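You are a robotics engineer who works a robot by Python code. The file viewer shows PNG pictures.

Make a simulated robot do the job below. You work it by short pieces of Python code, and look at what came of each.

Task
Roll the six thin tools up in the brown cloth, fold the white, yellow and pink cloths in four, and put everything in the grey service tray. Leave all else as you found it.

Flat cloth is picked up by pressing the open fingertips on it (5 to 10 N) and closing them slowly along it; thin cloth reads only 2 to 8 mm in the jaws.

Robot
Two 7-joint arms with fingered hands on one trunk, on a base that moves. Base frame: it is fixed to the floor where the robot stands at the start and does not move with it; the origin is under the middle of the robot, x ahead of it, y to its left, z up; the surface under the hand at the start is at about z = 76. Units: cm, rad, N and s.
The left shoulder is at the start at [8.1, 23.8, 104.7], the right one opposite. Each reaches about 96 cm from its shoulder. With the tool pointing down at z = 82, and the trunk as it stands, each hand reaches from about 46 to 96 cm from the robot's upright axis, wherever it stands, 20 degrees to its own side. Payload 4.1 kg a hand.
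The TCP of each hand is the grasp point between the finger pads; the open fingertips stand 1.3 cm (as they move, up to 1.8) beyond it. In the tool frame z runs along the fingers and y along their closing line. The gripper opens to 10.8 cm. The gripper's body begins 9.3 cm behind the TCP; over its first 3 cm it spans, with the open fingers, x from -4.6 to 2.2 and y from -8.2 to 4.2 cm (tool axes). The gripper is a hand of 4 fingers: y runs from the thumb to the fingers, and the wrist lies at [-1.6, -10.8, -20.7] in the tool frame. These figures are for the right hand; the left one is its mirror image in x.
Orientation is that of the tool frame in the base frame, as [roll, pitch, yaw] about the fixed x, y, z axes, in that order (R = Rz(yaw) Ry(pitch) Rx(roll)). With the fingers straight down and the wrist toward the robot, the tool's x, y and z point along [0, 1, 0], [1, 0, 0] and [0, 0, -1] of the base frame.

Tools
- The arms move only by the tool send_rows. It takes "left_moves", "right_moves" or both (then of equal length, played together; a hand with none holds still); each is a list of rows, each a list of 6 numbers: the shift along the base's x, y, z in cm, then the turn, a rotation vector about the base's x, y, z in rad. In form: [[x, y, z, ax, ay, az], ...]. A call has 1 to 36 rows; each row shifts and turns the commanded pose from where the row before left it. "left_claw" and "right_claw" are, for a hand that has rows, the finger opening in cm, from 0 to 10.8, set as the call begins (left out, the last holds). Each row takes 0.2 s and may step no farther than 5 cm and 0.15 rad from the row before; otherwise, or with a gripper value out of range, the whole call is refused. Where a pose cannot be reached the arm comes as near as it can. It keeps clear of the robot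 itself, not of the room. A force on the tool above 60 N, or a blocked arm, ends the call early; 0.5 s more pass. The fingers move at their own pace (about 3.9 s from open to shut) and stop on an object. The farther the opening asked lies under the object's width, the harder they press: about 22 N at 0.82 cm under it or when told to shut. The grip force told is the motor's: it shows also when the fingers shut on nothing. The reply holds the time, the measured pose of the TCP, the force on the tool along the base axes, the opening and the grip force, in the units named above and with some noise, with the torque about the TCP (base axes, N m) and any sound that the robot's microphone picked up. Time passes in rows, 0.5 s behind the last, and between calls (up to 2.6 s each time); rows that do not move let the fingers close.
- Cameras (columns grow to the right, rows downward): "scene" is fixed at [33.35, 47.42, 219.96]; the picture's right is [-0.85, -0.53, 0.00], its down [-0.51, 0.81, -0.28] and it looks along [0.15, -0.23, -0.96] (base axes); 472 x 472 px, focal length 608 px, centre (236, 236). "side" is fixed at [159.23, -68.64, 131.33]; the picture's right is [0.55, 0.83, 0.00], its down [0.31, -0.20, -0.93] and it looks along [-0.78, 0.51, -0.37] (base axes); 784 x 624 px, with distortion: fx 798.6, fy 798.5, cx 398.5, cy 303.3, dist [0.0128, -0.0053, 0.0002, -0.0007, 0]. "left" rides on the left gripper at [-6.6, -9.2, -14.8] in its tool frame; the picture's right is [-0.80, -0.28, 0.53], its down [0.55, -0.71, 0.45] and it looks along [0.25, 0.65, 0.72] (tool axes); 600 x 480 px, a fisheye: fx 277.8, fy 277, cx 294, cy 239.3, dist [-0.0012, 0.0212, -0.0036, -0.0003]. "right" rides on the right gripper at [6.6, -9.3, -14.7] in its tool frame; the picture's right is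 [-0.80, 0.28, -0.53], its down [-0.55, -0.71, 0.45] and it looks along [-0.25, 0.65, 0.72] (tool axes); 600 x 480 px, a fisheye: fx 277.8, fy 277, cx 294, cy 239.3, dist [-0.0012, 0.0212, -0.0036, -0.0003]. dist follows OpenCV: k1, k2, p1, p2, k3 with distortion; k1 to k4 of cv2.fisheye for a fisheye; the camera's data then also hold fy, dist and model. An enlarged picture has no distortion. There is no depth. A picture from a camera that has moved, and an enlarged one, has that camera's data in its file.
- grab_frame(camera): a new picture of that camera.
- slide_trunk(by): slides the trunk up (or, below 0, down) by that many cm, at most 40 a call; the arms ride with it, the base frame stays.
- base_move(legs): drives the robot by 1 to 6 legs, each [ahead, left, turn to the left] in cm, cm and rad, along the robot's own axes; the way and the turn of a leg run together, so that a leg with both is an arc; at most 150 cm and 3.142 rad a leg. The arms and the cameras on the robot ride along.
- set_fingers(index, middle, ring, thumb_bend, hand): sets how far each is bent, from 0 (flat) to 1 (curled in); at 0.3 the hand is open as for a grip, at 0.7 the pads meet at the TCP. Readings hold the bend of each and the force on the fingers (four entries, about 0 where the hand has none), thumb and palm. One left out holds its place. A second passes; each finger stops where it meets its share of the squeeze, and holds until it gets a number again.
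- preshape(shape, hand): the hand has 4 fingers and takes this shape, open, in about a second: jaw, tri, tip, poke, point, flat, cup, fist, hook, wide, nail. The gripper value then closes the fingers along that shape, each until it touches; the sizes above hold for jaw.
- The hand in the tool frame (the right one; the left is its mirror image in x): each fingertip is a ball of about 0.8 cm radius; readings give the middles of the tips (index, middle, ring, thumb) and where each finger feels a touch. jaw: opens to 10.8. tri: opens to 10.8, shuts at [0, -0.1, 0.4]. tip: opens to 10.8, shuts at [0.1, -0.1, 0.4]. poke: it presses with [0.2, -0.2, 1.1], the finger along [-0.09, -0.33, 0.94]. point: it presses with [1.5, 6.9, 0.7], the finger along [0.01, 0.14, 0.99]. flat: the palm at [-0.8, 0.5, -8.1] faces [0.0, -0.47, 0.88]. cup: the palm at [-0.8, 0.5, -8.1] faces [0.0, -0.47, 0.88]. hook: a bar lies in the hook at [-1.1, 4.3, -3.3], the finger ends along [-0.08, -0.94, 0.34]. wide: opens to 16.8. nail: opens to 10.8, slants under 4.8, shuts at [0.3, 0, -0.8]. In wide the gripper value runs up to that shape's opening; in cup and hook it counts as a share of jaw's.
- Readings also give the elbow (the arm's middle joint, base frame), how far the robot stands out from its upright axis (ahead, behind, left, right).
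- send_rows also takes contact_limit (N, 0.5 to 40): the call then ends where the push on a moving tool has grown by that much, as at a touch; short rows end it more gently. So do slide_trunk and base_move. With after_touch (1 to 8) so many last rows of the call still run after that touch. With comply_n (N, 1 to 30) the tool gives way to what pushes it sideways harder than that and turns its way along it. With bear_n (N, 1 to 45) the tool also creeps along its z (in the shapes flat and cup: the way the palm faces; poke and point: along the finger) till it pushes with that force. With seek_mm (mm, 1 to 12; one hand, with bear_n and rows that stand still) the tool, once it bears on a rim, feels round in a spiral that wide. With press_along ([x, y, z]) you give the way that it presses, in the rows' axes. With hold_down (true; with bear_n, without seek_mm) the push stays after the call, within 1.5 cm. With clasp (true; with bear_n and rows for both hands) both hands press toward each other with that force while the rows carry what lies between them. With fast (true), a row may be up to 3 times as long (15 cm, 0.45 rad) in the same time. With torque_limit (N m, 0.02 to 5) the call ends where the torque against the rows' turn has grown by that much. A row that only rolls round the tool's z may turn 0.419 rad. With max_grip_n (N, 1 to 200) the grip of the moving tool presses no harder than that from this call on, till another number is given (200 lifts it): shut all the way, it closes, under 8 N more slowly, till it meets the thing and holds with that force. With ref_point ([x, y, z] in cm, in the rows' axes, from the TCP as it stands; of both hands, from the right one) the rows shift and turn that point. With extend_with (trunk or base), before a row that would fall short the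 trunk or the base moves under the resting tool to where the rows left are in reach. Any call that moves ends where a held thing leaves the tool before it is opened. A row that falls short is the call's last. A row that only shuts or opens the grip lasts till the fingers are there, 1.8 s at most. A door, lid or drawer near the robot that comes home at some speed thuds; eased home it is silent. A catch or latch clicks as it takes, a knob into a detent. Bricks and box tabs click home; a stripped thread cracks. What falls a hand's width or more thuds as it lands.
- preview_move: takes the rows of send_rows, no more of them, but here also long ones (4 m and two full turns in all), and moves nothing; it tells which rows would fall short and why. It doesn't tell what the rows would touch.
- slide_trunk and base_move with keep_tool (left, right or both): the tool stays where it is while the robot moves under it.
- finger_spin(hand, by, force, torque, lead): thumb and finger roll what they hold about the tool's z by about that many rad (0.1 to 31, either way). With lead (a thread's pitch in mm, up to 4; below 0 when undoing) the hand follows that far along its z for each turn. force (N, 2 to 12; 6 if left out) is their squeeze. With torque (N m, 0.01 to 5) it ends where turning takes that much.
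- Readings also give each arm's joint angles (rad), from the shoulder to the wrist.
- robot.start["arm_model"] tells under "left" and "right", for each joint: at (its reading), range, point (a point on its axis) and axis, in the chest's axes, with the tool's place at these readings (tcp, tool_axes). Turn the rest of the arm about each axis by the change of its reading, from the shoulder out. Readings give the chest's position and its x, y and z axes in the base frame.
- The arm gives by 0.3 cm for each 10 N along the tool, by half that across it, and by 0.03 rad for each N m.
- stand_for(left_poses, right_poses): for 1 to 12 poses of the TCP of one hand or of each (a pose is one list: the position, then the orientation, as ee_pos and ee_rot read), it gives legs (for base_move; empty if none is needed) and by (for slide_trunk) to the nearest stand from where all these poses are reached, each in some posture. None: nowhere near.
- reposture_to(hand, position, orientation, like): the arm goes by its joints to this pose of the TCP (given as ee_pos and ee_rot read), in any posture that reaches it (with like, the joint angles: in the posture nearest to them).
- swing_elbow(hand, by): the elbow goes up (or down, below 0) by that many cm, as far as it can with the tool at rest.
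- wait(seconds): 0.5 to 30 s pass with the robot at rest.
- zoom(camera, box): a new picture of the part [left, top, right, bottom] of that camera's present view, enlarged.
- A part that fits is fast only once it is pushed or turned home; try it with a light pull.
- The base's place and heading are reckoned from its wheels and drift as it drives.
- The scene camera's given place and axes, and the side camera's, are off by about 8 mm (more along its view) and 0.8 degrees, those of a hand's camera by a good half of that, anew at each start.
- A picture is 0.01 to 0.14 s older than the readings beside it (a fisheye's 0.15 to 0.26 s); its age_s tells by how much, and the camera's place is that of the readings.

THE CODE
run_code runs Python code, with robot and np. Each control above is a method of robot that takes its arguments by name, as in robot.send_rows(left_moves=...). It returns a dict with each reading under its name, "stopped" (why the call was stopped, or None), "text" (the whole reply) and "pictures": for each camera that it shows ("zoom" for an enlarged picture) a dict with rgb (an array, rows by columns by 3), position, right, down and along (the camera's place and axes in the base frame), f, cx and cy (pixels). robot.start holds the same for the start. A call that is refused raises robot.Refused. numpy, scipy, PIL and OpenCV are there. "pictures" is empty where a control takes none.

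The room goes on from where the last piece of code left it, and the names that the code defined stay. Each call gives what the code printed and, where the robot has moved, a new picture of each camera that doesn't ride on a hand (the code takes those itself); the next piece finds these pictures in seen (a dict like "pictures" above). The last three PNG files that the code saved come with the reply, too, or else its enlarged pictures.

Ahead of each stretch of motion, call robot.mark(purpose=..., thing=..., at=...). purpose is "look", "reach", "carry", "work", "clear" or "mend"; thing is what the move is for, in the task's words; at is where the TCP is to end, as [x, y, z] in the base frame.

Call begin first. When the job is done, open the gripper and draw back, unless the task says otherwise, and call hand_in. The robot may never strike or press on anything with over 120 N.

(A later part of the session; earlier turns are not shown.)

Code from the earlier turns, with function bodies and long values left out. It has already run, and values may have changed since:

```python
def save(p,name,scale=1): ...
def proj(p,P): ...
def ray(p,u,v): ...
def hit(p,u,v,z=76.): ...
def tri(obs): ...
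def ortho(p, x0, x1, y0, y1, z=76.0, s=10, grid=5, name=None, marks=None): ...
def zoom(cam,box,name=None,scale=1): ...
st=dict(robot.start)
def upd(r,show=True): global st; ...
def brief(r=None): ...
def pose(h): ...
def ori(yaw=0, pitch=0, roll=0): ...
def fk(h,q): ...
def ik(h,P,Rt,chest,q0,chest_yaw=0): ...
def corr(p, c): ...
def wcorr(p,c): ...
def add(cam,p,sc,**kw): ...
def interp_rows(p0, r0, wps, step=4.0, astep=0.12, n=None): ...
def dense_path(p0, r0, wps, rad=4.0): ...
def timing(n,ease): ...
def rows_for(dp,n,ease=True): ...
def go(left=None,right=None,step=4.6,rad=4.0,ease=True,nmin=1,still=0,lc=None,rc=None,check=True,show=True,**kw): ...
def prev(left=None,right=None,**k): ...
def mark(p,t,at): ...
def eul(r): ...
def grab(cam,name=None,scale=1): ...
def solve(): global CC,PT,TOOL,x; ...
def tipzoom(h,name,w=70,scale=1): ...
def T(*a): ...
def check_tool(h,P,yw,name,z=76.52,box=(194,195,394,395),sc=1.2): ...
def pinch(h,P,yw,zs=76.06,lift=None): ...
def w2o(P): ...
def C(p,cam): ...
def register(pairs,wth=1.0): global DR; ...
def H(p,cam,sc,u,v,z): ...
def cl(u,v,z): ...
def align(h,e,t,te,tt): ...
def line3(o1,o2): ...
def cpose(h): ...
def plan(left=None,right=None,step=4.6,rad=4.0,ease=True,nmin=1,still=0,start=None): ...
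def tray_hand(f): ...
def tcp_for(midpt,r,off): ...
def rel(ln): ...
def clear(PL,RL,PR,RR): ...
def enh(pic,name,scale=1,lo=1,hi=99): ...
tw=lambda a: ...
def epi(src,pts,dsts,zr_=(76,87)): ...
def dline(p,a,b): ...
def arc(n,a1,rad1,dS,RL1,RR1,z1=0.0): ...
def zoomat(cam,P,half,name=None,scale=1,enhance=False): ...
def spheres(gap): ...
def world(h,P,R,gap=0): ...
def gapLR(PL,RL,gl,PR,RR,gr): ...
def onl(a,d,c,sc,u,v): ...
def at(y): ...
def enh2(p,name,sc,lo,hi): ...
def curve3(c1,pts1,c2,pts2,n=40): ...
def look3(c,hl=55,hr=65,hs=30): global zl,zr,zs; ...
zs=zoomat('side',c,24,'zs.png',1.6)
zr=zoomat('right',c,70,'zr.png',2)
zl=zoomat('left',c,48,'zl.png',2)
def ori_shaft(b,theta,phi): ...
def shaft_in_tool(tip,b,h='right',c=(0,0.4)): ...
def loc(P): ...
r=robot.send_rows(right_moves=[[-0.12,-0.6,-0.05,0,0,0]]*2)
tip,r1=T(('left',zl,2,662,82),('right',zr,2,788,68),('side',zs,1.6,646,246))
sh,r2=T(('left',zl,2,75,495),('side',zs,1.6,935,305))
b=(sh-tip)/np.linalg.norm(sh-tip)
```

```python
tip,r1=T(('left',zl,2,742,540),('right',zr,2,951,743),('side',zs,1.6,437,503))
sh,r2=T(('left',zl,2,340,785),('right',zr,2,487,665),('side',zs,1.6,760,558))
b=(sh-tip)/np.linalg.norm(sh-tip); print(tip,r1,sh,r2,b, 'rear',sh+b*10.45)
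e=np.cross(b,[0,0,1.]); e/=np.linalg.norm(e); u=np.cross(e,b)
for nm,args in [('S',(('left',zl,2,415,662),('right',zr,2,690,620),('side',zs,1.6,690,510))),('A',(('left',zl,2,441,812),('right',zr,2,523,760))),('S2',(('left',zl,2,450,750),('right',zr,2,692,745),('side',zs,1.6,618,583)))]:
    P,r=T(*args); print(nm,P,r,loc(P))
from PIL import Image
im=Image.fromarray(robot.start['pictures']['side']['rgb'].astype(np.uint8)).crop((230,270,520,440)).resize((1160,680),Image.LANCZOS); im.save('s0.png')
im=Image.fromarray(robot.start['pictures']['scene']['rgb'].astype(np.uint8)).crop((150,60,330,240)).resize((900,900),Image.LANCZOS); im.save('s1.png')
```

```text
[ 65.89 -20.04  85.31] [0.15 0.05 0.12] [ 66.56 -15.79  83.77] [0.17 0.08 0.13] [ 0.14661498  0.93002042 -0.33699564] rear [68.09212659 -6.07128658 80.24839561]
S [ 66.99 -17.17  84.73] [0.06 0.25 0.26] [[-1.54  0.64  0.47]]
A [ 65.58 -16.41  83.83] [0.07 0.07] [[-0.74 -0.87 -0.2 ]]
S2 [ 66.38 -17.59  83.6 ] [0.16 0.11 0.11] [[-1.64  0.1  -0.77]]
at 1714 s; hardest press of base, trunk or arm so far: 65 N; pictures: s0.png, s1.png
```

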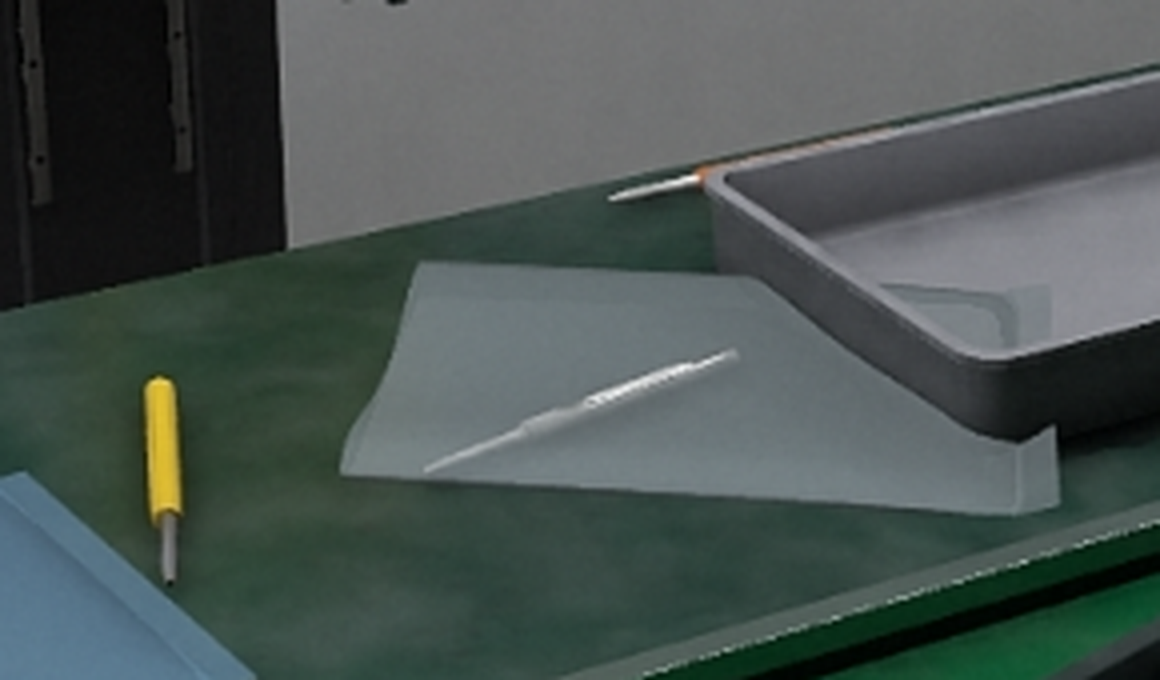

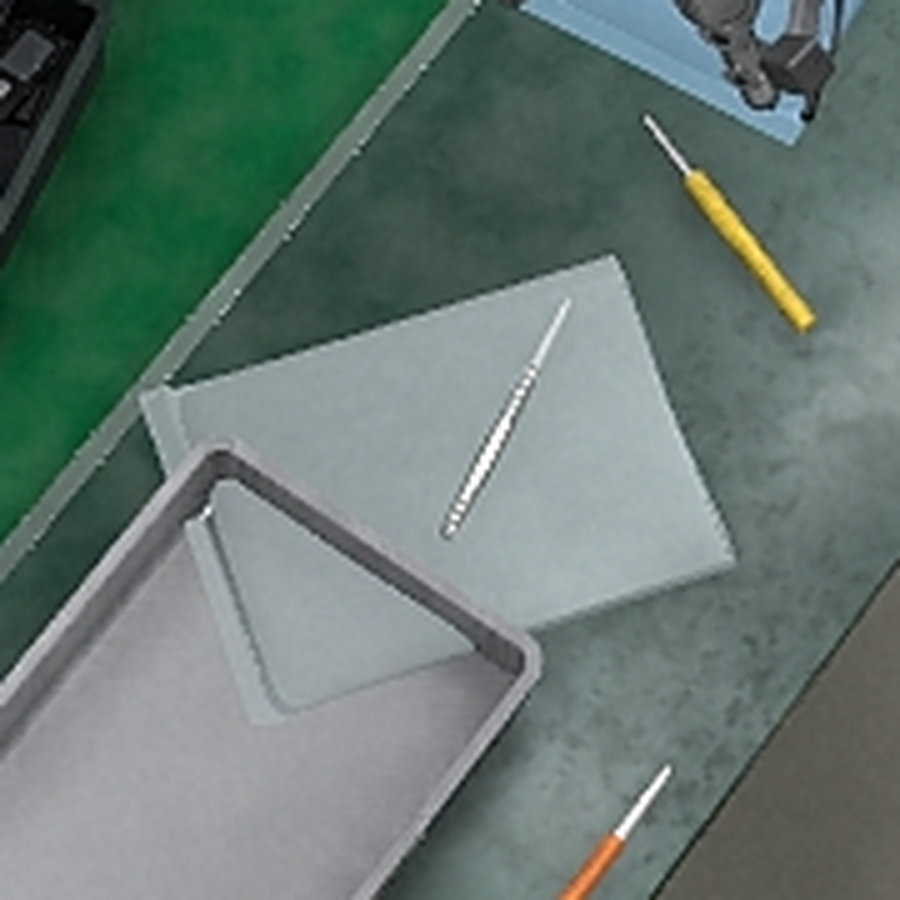

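```python
zr=zoomat('right',np.array([66,-9,81.5]),100,'zr.png',2,True)
zl=zoomat('left',np.array([65.5,-9,81.5]),150,'zl.png',2,True)
zc=zoomat('scene',np.array([66,-9,81]),45,'zc.png',2.4,True)
```

```text
at 1720 s; hardest press of base, trunk or arm so far: 65 N; pictures: zr.png, zl.png, zc.png
```

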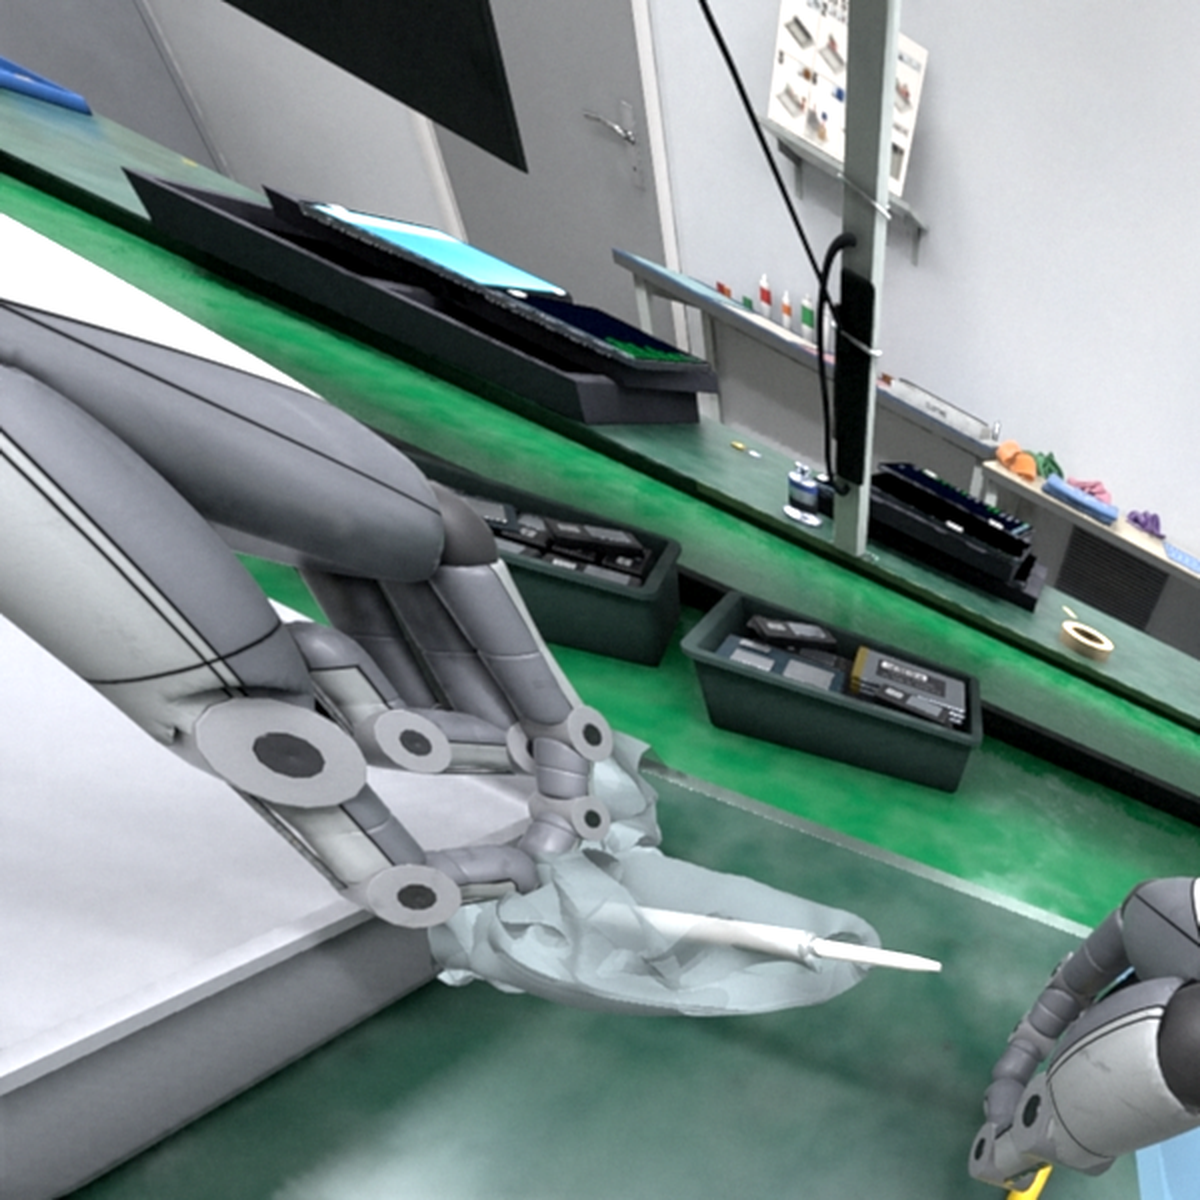

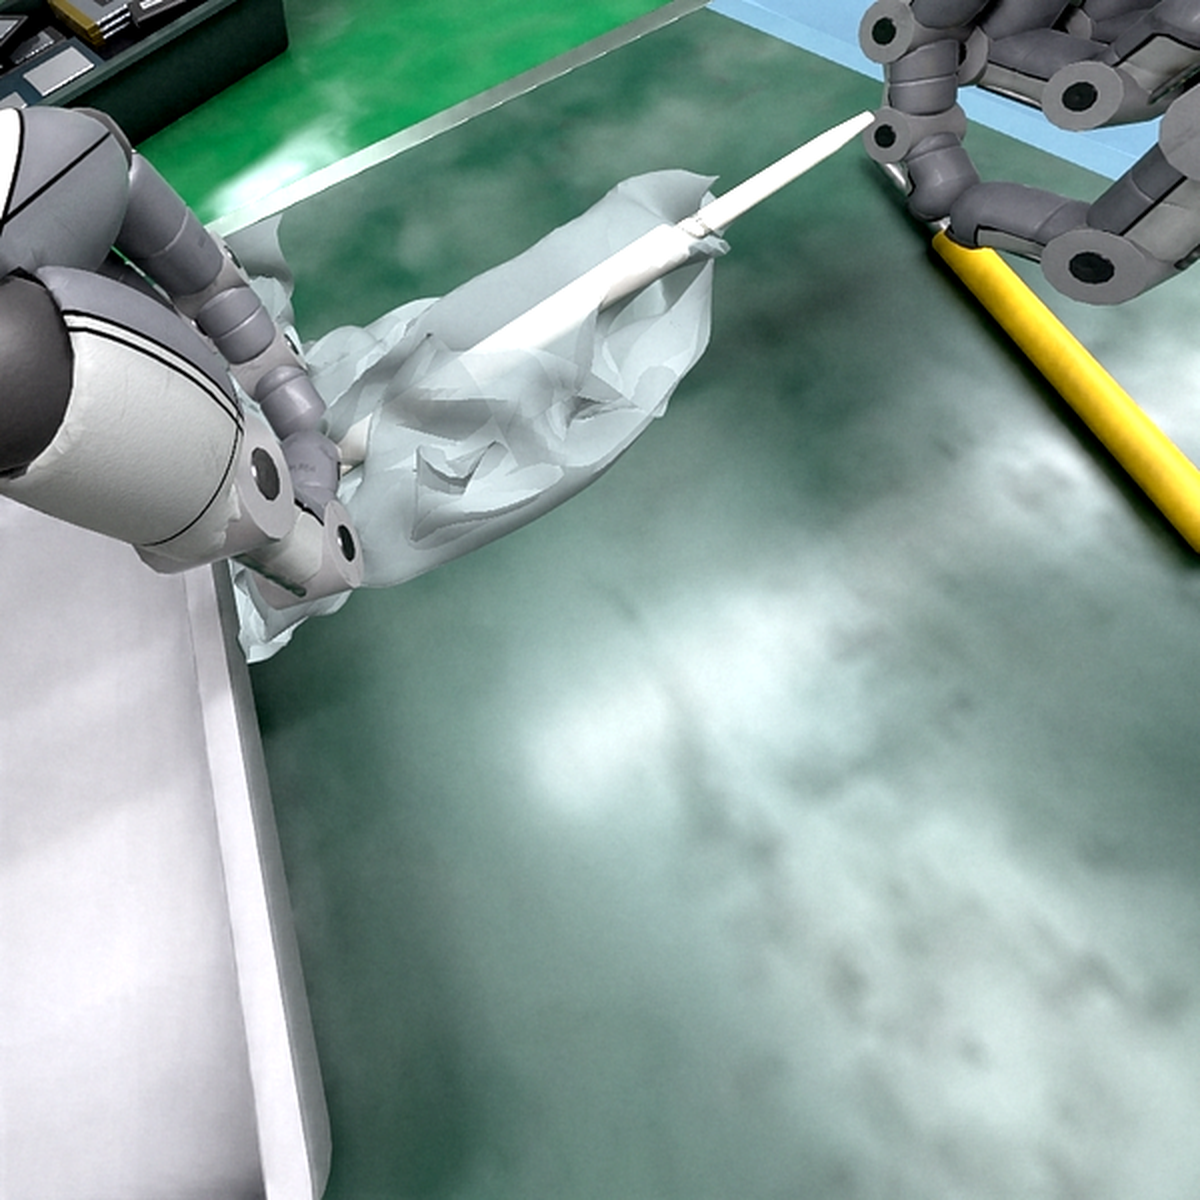

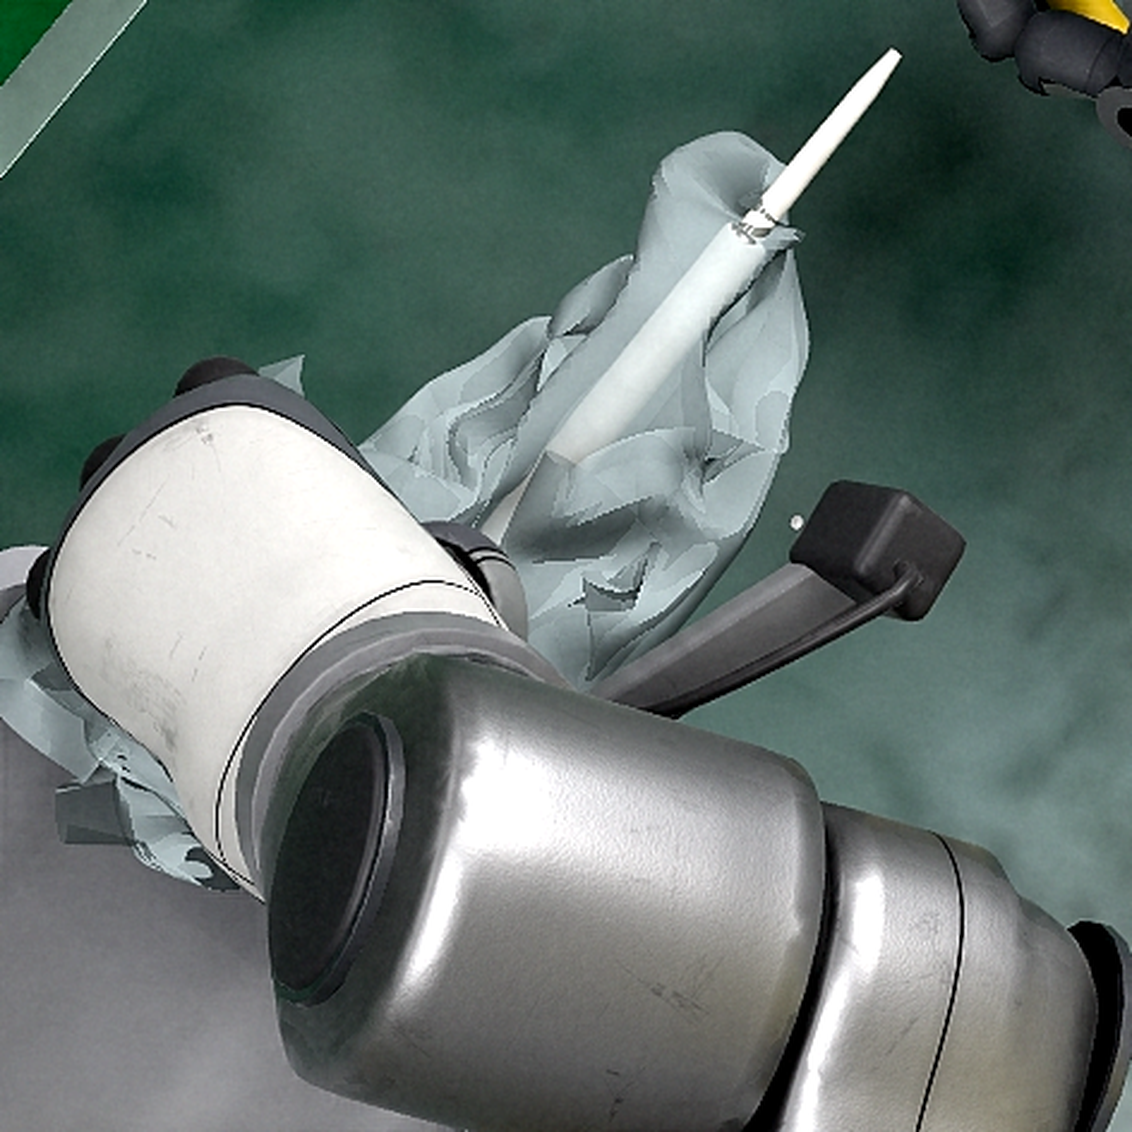

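```python
RN=ori_shaft(b,0,55)
SK=np.array([0.85,0.15,-0.45])
Pp=tip-RN.apply(SK); print(Pp,gapLR(*cpose('left'),0,Pp+b*3.5,RN,0))
mark('mend','silver tool',Pp)
Pc,Rc=cpose('right')
go(right=[(np.array([65.0,-24.0,85.0]),RN),(Pp-b*0.7,RN)],step=1.0,rad=0.08,still=2)
look3(tip+b*1.0,50,50,35)
```

```text
[ 65.63265794 -20.70915018  84.65158288] (4.4, 15, 15)
t=1722.7 stopped=None
 L p=[68.02, -5.93, 81.69] r=[3.14, 0.352, 1.39] F=[-1.0, -1.0, -0.3] gap=0.0 g=22.3 elb=[39.0, 31.7, 94.1]
 R p=[65.56, -21.35, 84.86] r=[-3.142, -0.265, 1.41] F=[2.4, -2.6, -1.2] gap=0.0 g=2.6 elb=[35.1, -53.7, 113.8]
at 1725 s; hardest press of base, trunk or arm so far: 65 N; pictures: scene, side, zl.png, zr.png, zs.png
```

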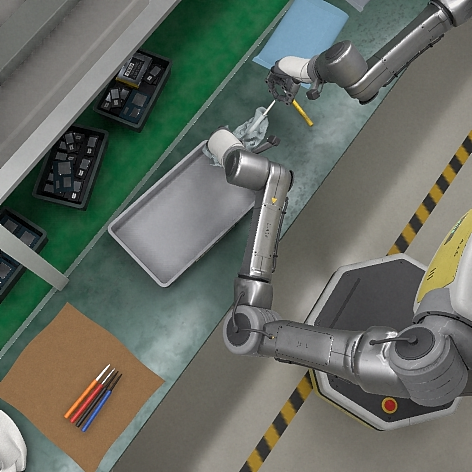

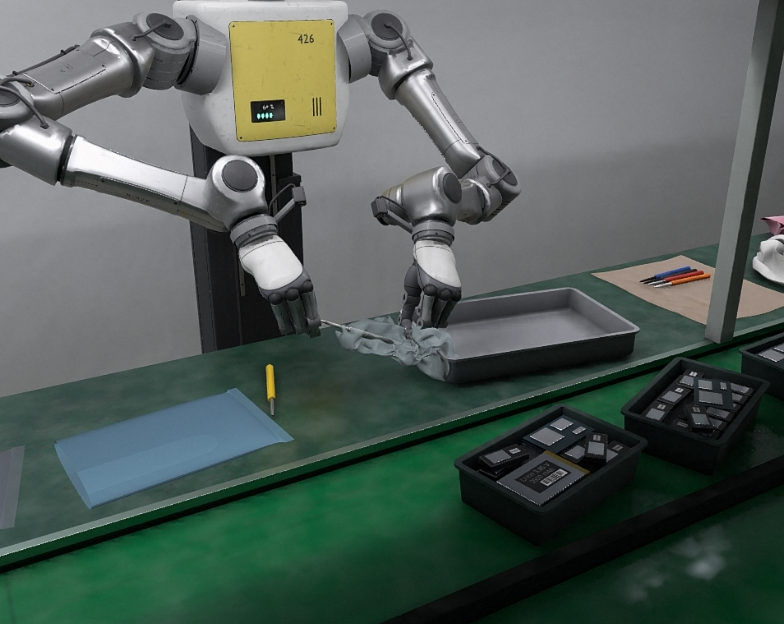

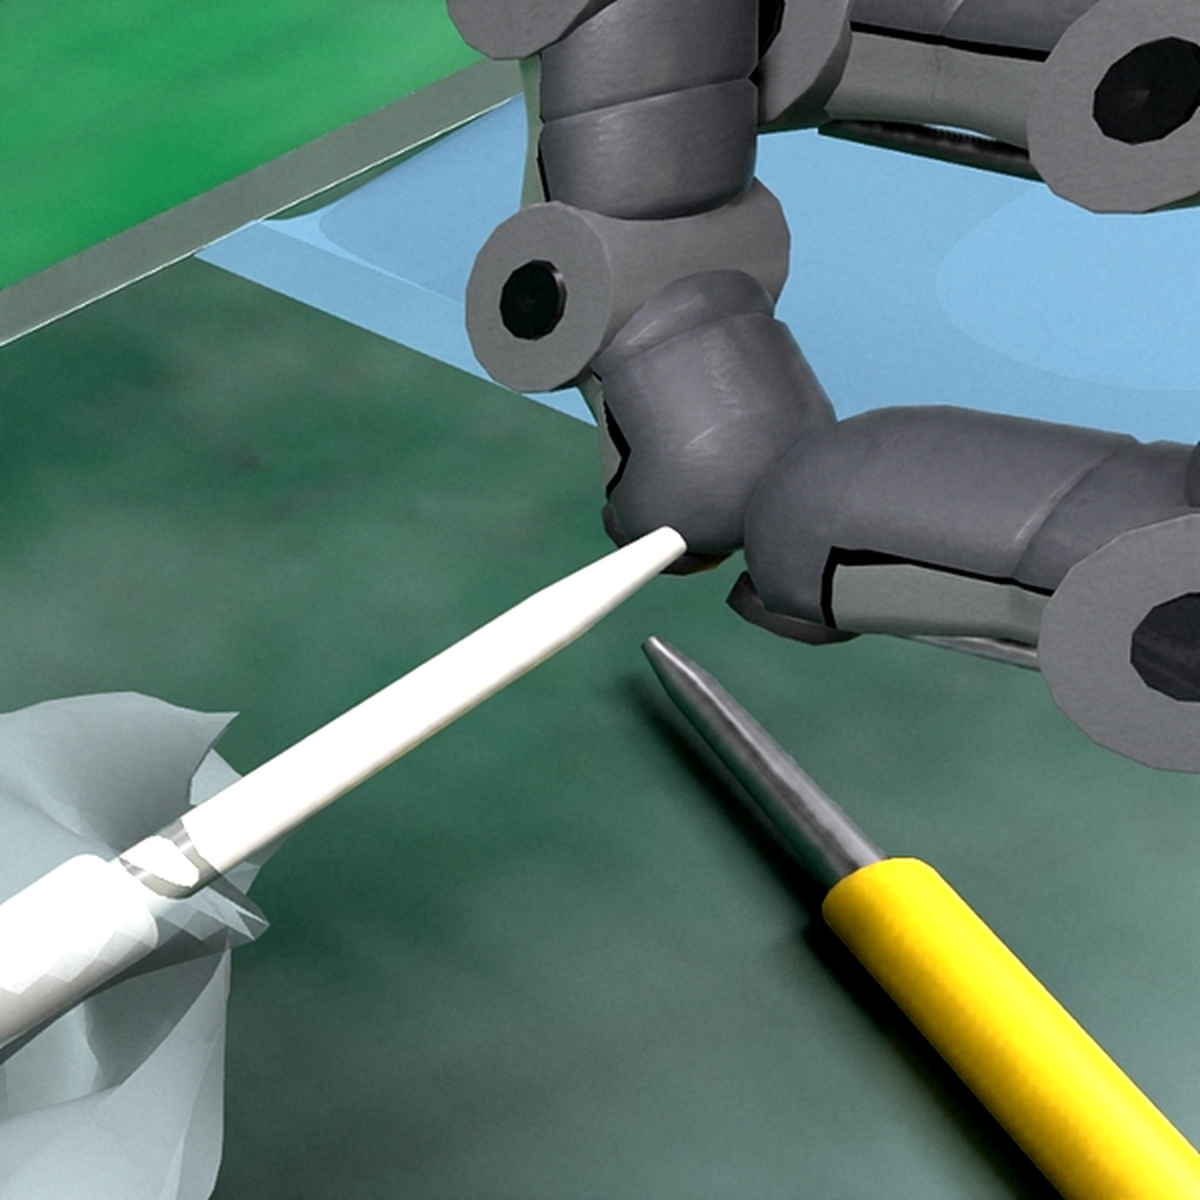

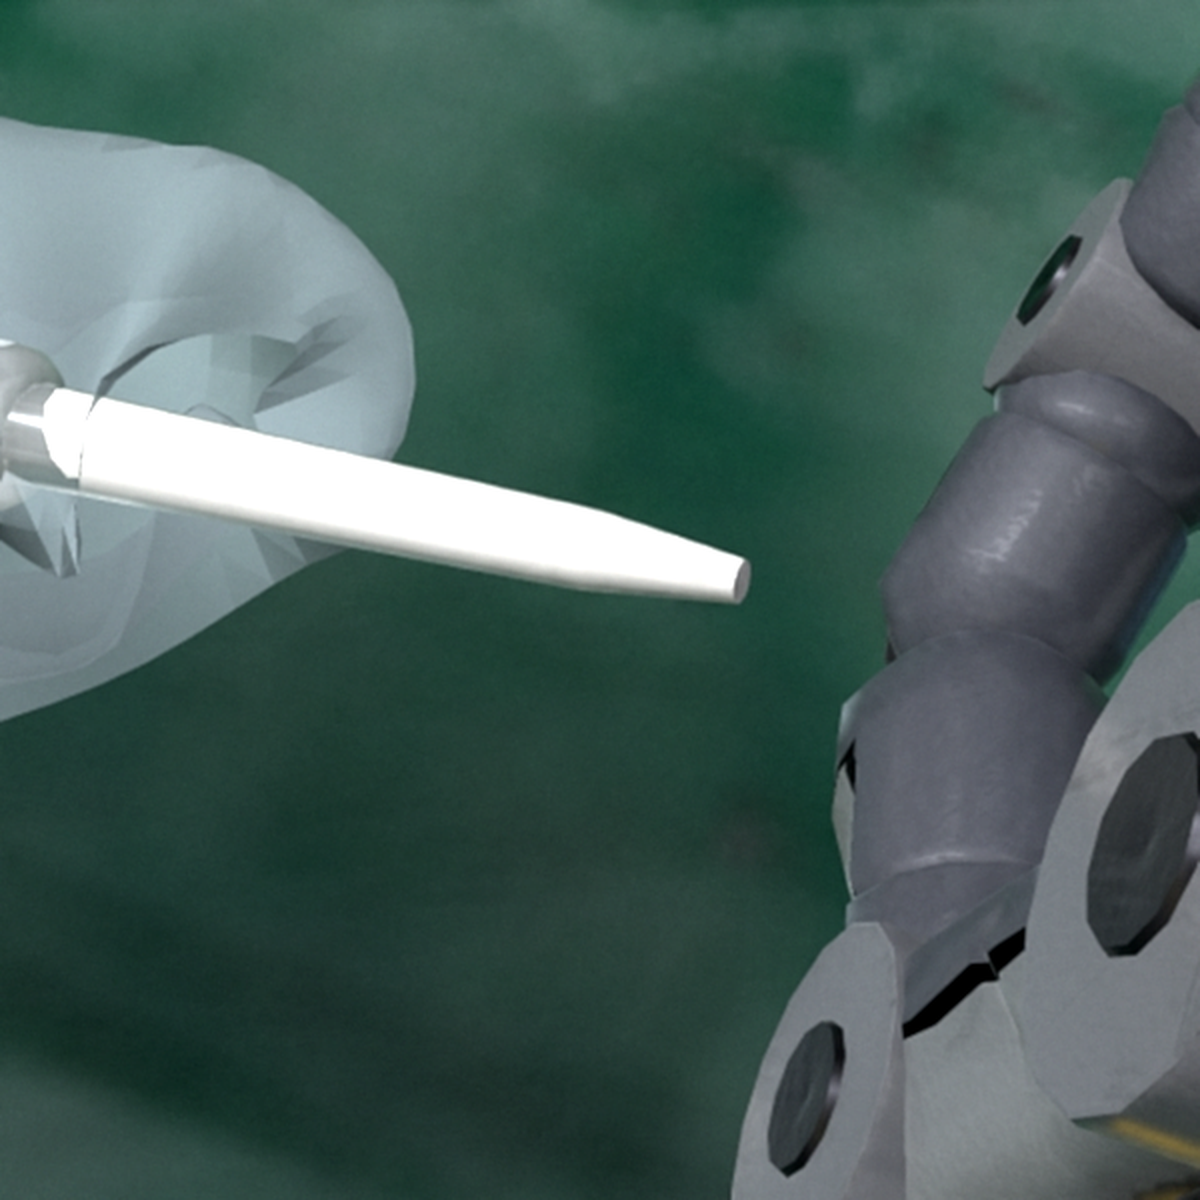

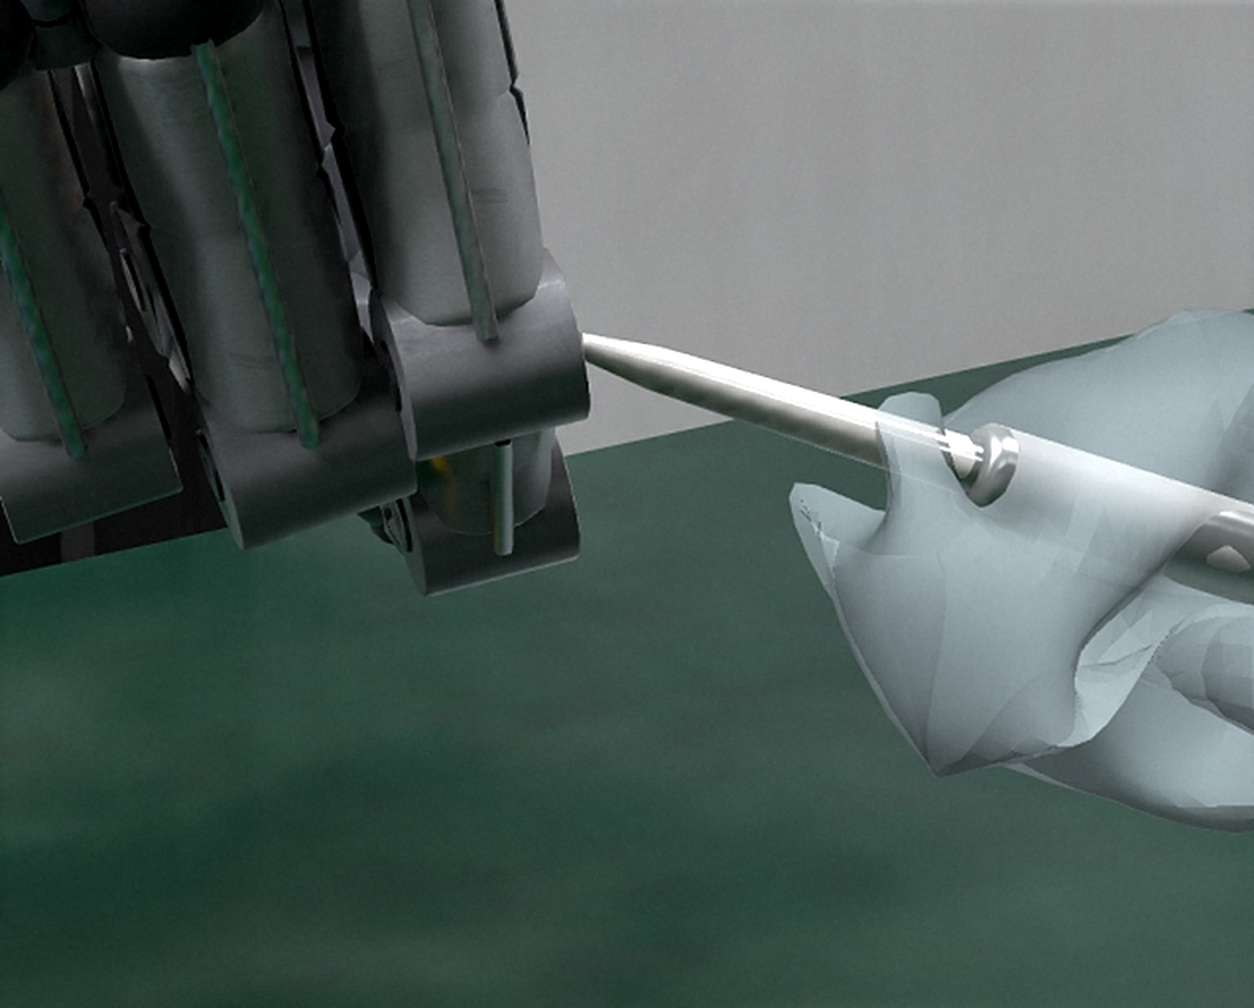

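```python
tip,r1=T(('left',zl,2,677,538),('right',zr,2,742,580))
sh,r2=T(('left',zl,2,122,892),('right',zr,2,15,425),('side',zs,1.6,985,464))
b=(sh-tip)/np.linalg.norm(sh-tip); print(tip,r1,sh,r2,b,'rear',sh+b*10.45)
P,R=pose('right'); print(R.inv().apply(tip-P),st['right_fingertips'])
```

```text
[ 65.45 -19.6   86.38] [0.02 0.02] [ 66.17 -15.41  84.65] [0.05 0.09 0.12] [ 0.15686535  0.9128692  -0.37691258] rear [67.80924292 -5.8705169  80.71126354]
[ 2.04823047 -0.38834839 -1.01928282] [[0.29, 0.68, -0.78], [-0.94, -0.28, -5.8], [-2.76, -0.55, -6.62], [0.29, -0.62, -1.04]]
at 1725 s; hardest press of base, trunk or arm so far: 65 N; pictures: none, as the robot has not moved
```

```python
RN=ori_shaft(b,0,52)
SK=np.array([0.29,0.03,-0.91])+RN.inv().apply(b)*0.65
Pp=tip-RN.apply(SK); print(Pp)
mark('mend','silver tool',Pp+b*1.5)
go(right=[(Pp-b*0.9,RN),(Pp+b*1.5+[0,0,-0.2],RN)],step=0.4,rad=0.08,still=1)
print(st['right_finger forces'],st['right_touch'])
look3(tip+b*3.0,55,55,40)
```

```text
[ 65.31333747 -20.21815785  85.67038267]
t=1728.4 stopped=None
 L p=[68.03, -5.93, 81.69] r=[3.14, 0.352, 1.39] F=[-0.9, -0.8, -0.5] gap=0.0 g=22.1 elb=[39.0, 31.7, 94.1]
 R p=[65.54, -18.87, 84.9] r=[3.142, -0.279, 1.401] F=[2.1, -2.5, -0.7] gap=0.0 g=16.5 elb=[36.2, -52.5, 112.6]
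[0.0, 0.1, 0.0, 0.0, 0.1, 0.1] [[0.34, 0.34, -0.18], None, None, [0.17, 0.05, -0.23]]
at 1731 s; hardest press of base, trunk or arm so far: 65 N; pictures: scene, side, zl.png, zr.png, zs.png
```

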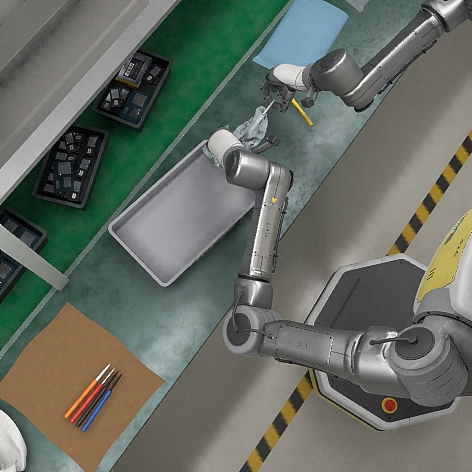

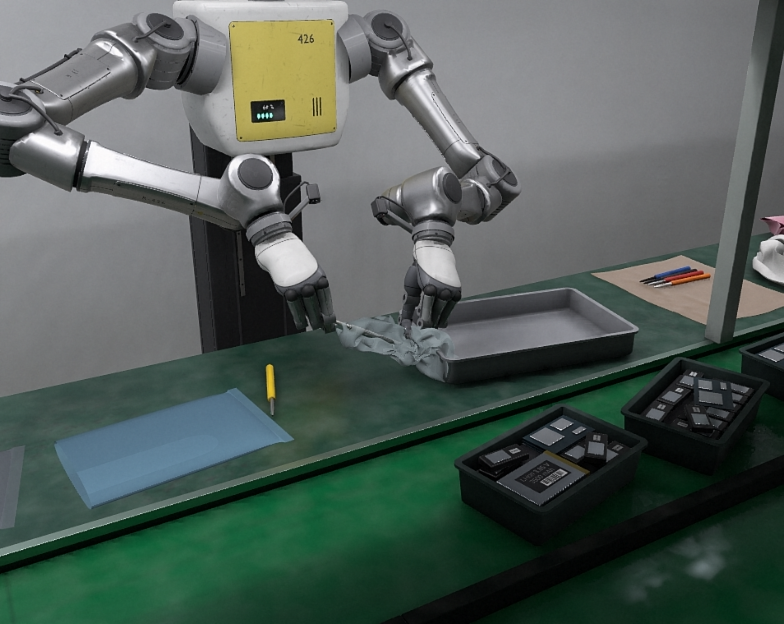

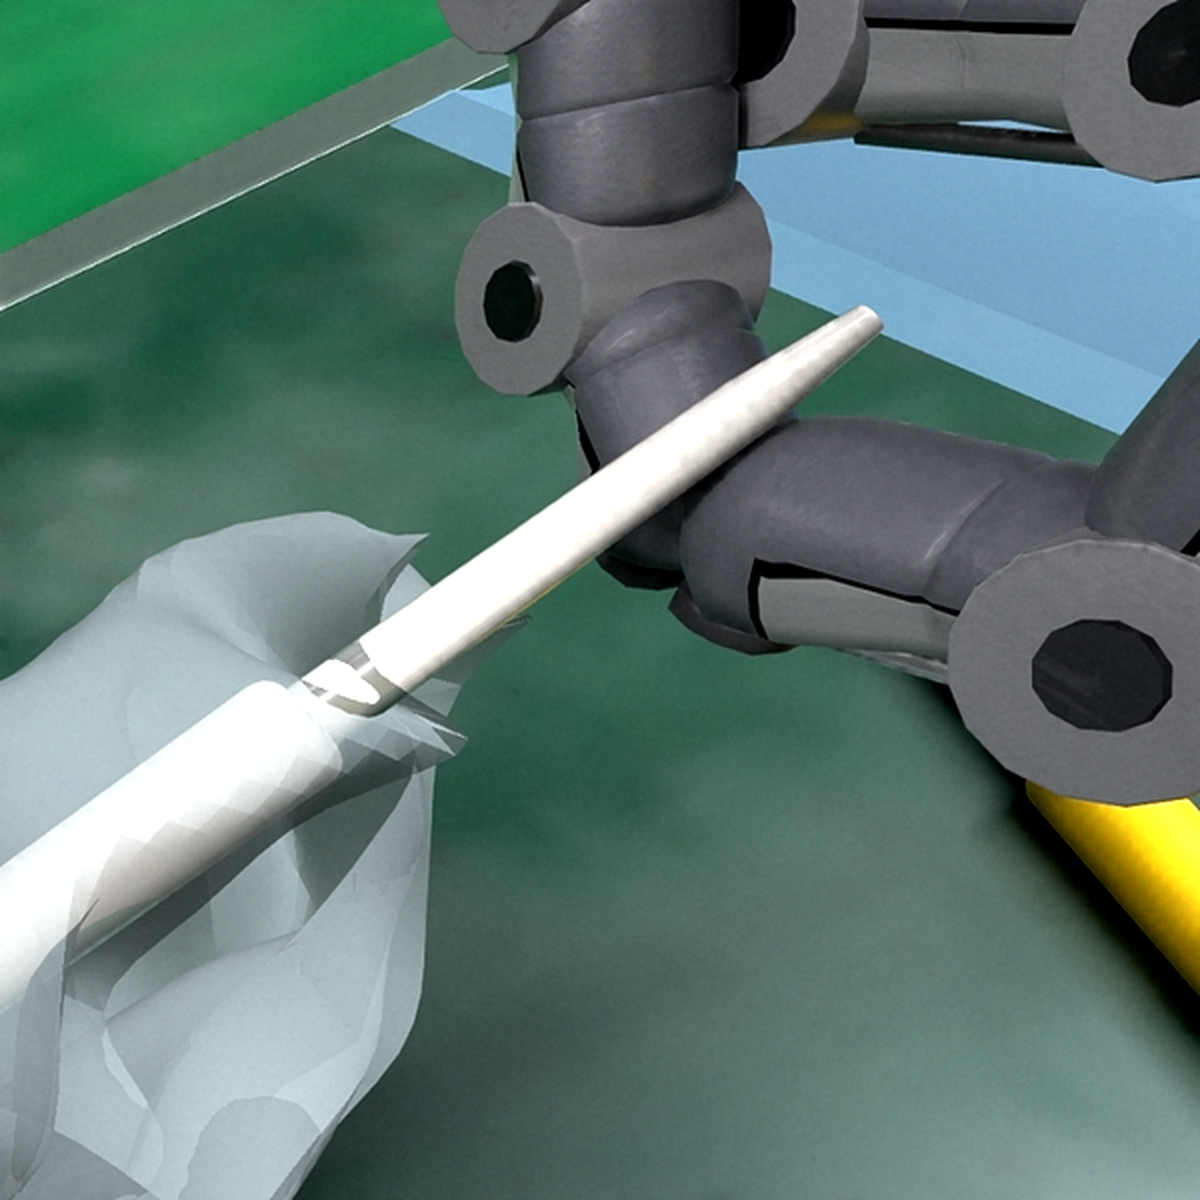

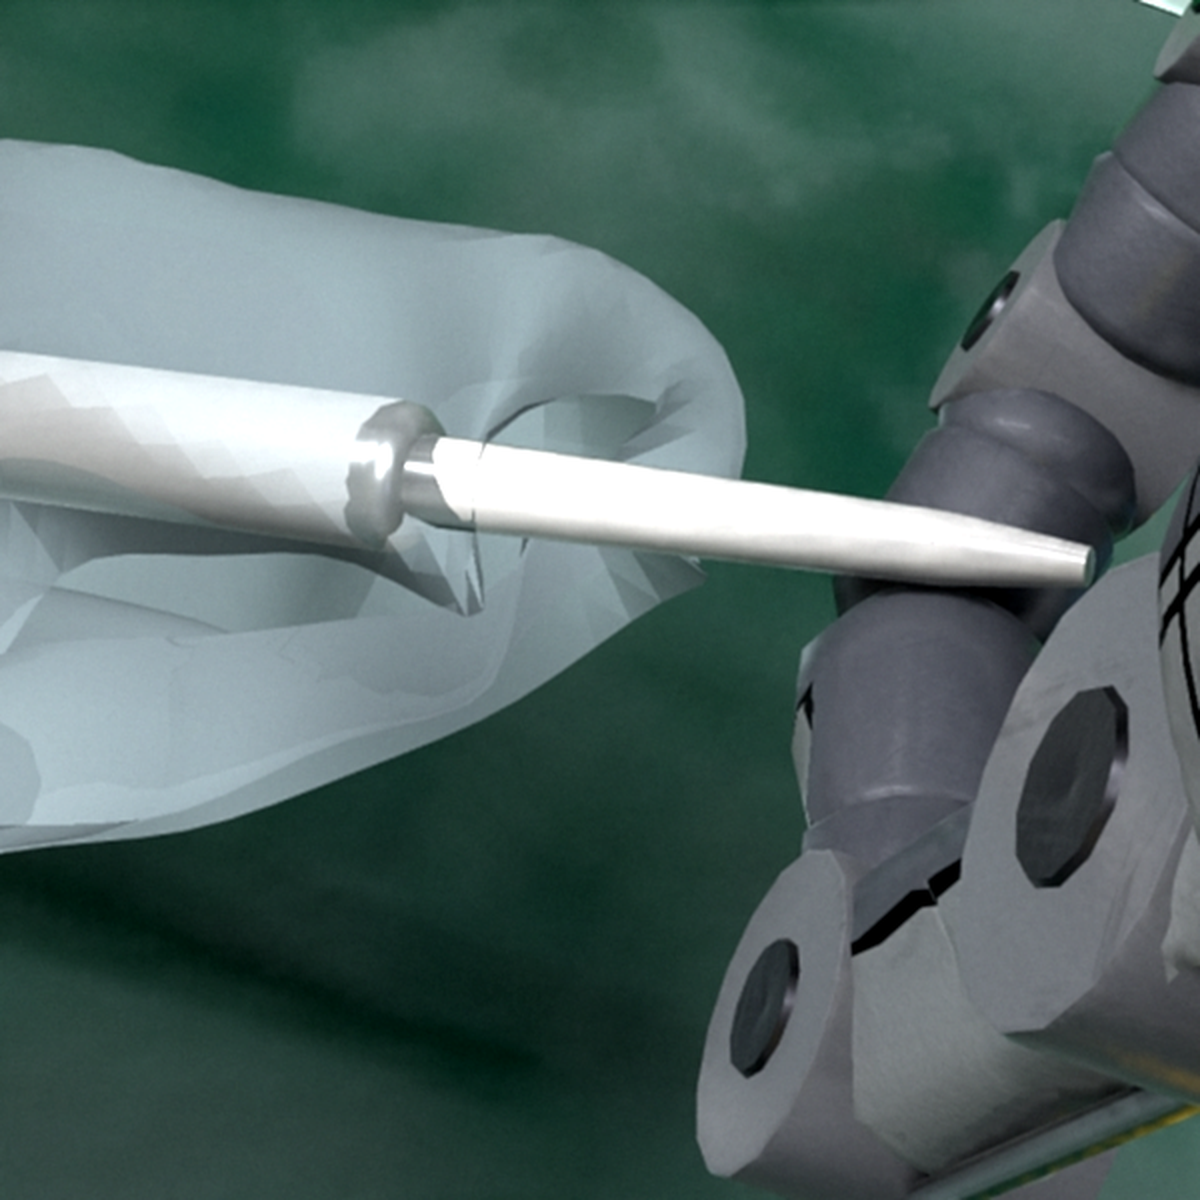

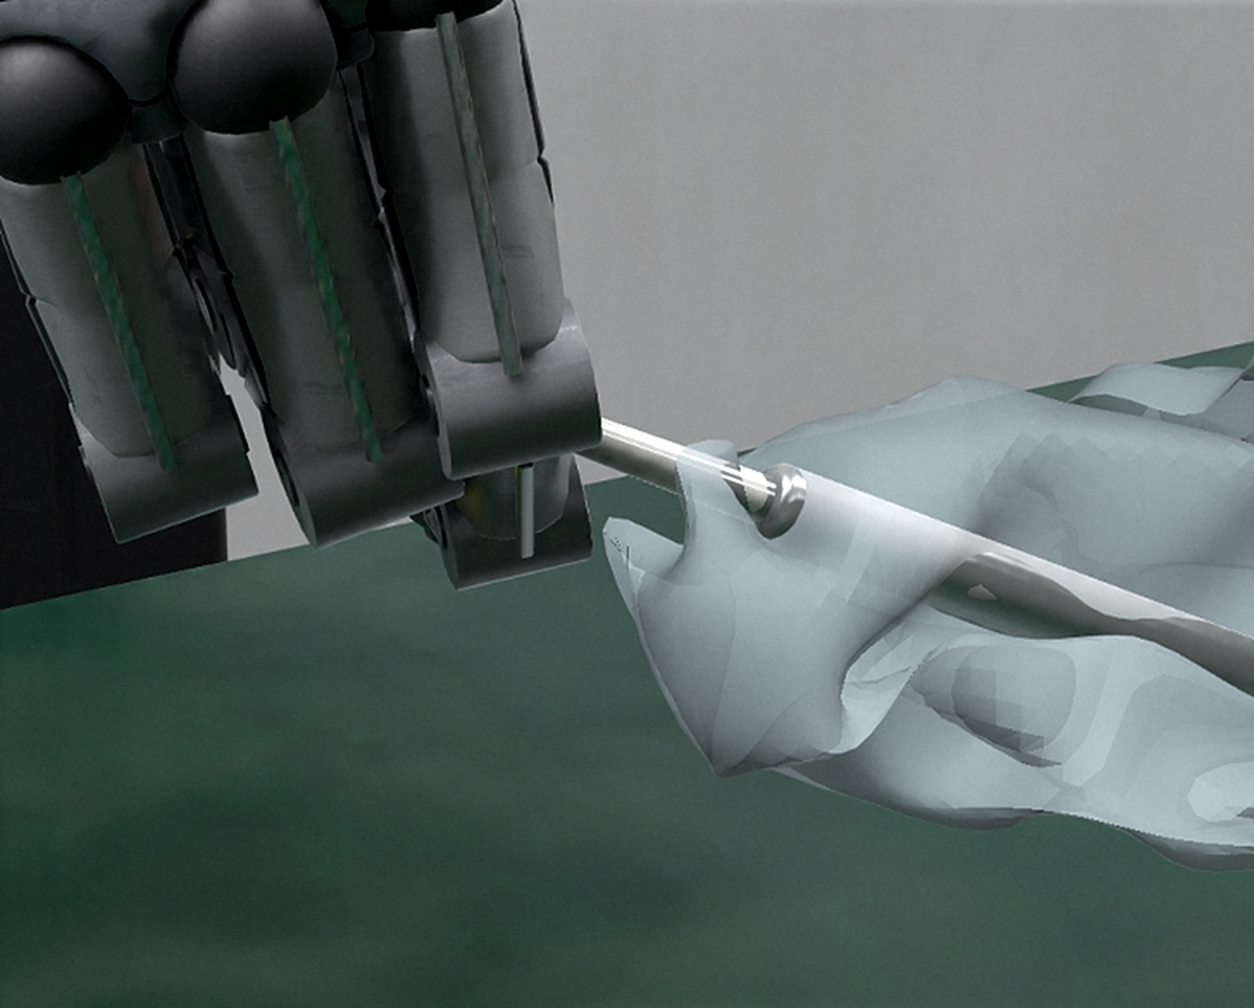

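```python
tip,r1=T(('left',zl,2,871,316),('right',zr,2,1088,565))
sh,r2=T(('left',zl,2,310,722),('right',zr,2,415,475),('side',zs,1.6,772,497))
b=(sh-tip)/np.linalg.norm(sh-tip); print(tip,r1,sh,r2,b,'rear',sh+b*10.45)
s,cen=shaft_in_tool(tip,b,c=(0.15,-0.42))
RN=ori_shaft(b,0,55)
Pp=tip+b*1.0-RN.apply([0.15,0,-0.45]); print(Pp)
go(right=[cpose('right')],rc=1.5,still=3,show=False,max_grip_n=7)
go(right=[(Pp,RN)],step=0.4,still=1)
look3(tip+b*1.8,50,50,35)
```

```text
[ 65.65 -19.29  87.29] [0. 0.] [ 66.32 -15.32  85.15] [0.06 0.02 0.08] [ 0.14694467  0.87070197 -0.46934565] rear [67.85557176 -6.22116437 80.24533797]
station 1.29 centre [ 1.2   0.18 -1.51] perp 1.52 bt [ 0.72 -0.    0.69]
[ 65.78130615 -18.51196209  86.35571478]
t=1737.3 stopped=None
 L p=[68.03, -5.93, 81.69] r=[3.14, 0.352, 1.39] F=[-0.9, -1.1, -0.6] gap=0.0 g=22.1 elb=[39.0, 31.7, 94.1]
 R p=[65.77, -18.48, 86.36] r=[3.14, -0.129, 1.407] F=[1.1, -1.4, -1.5] gap=1.76 g=0.1 elb=[38.8, -50.6, 114.1]
at 1740 s; hardest press of base, trunk or arm so far: 65 N; pictures: scene, side, zl.png, zr.png, zs.png
```

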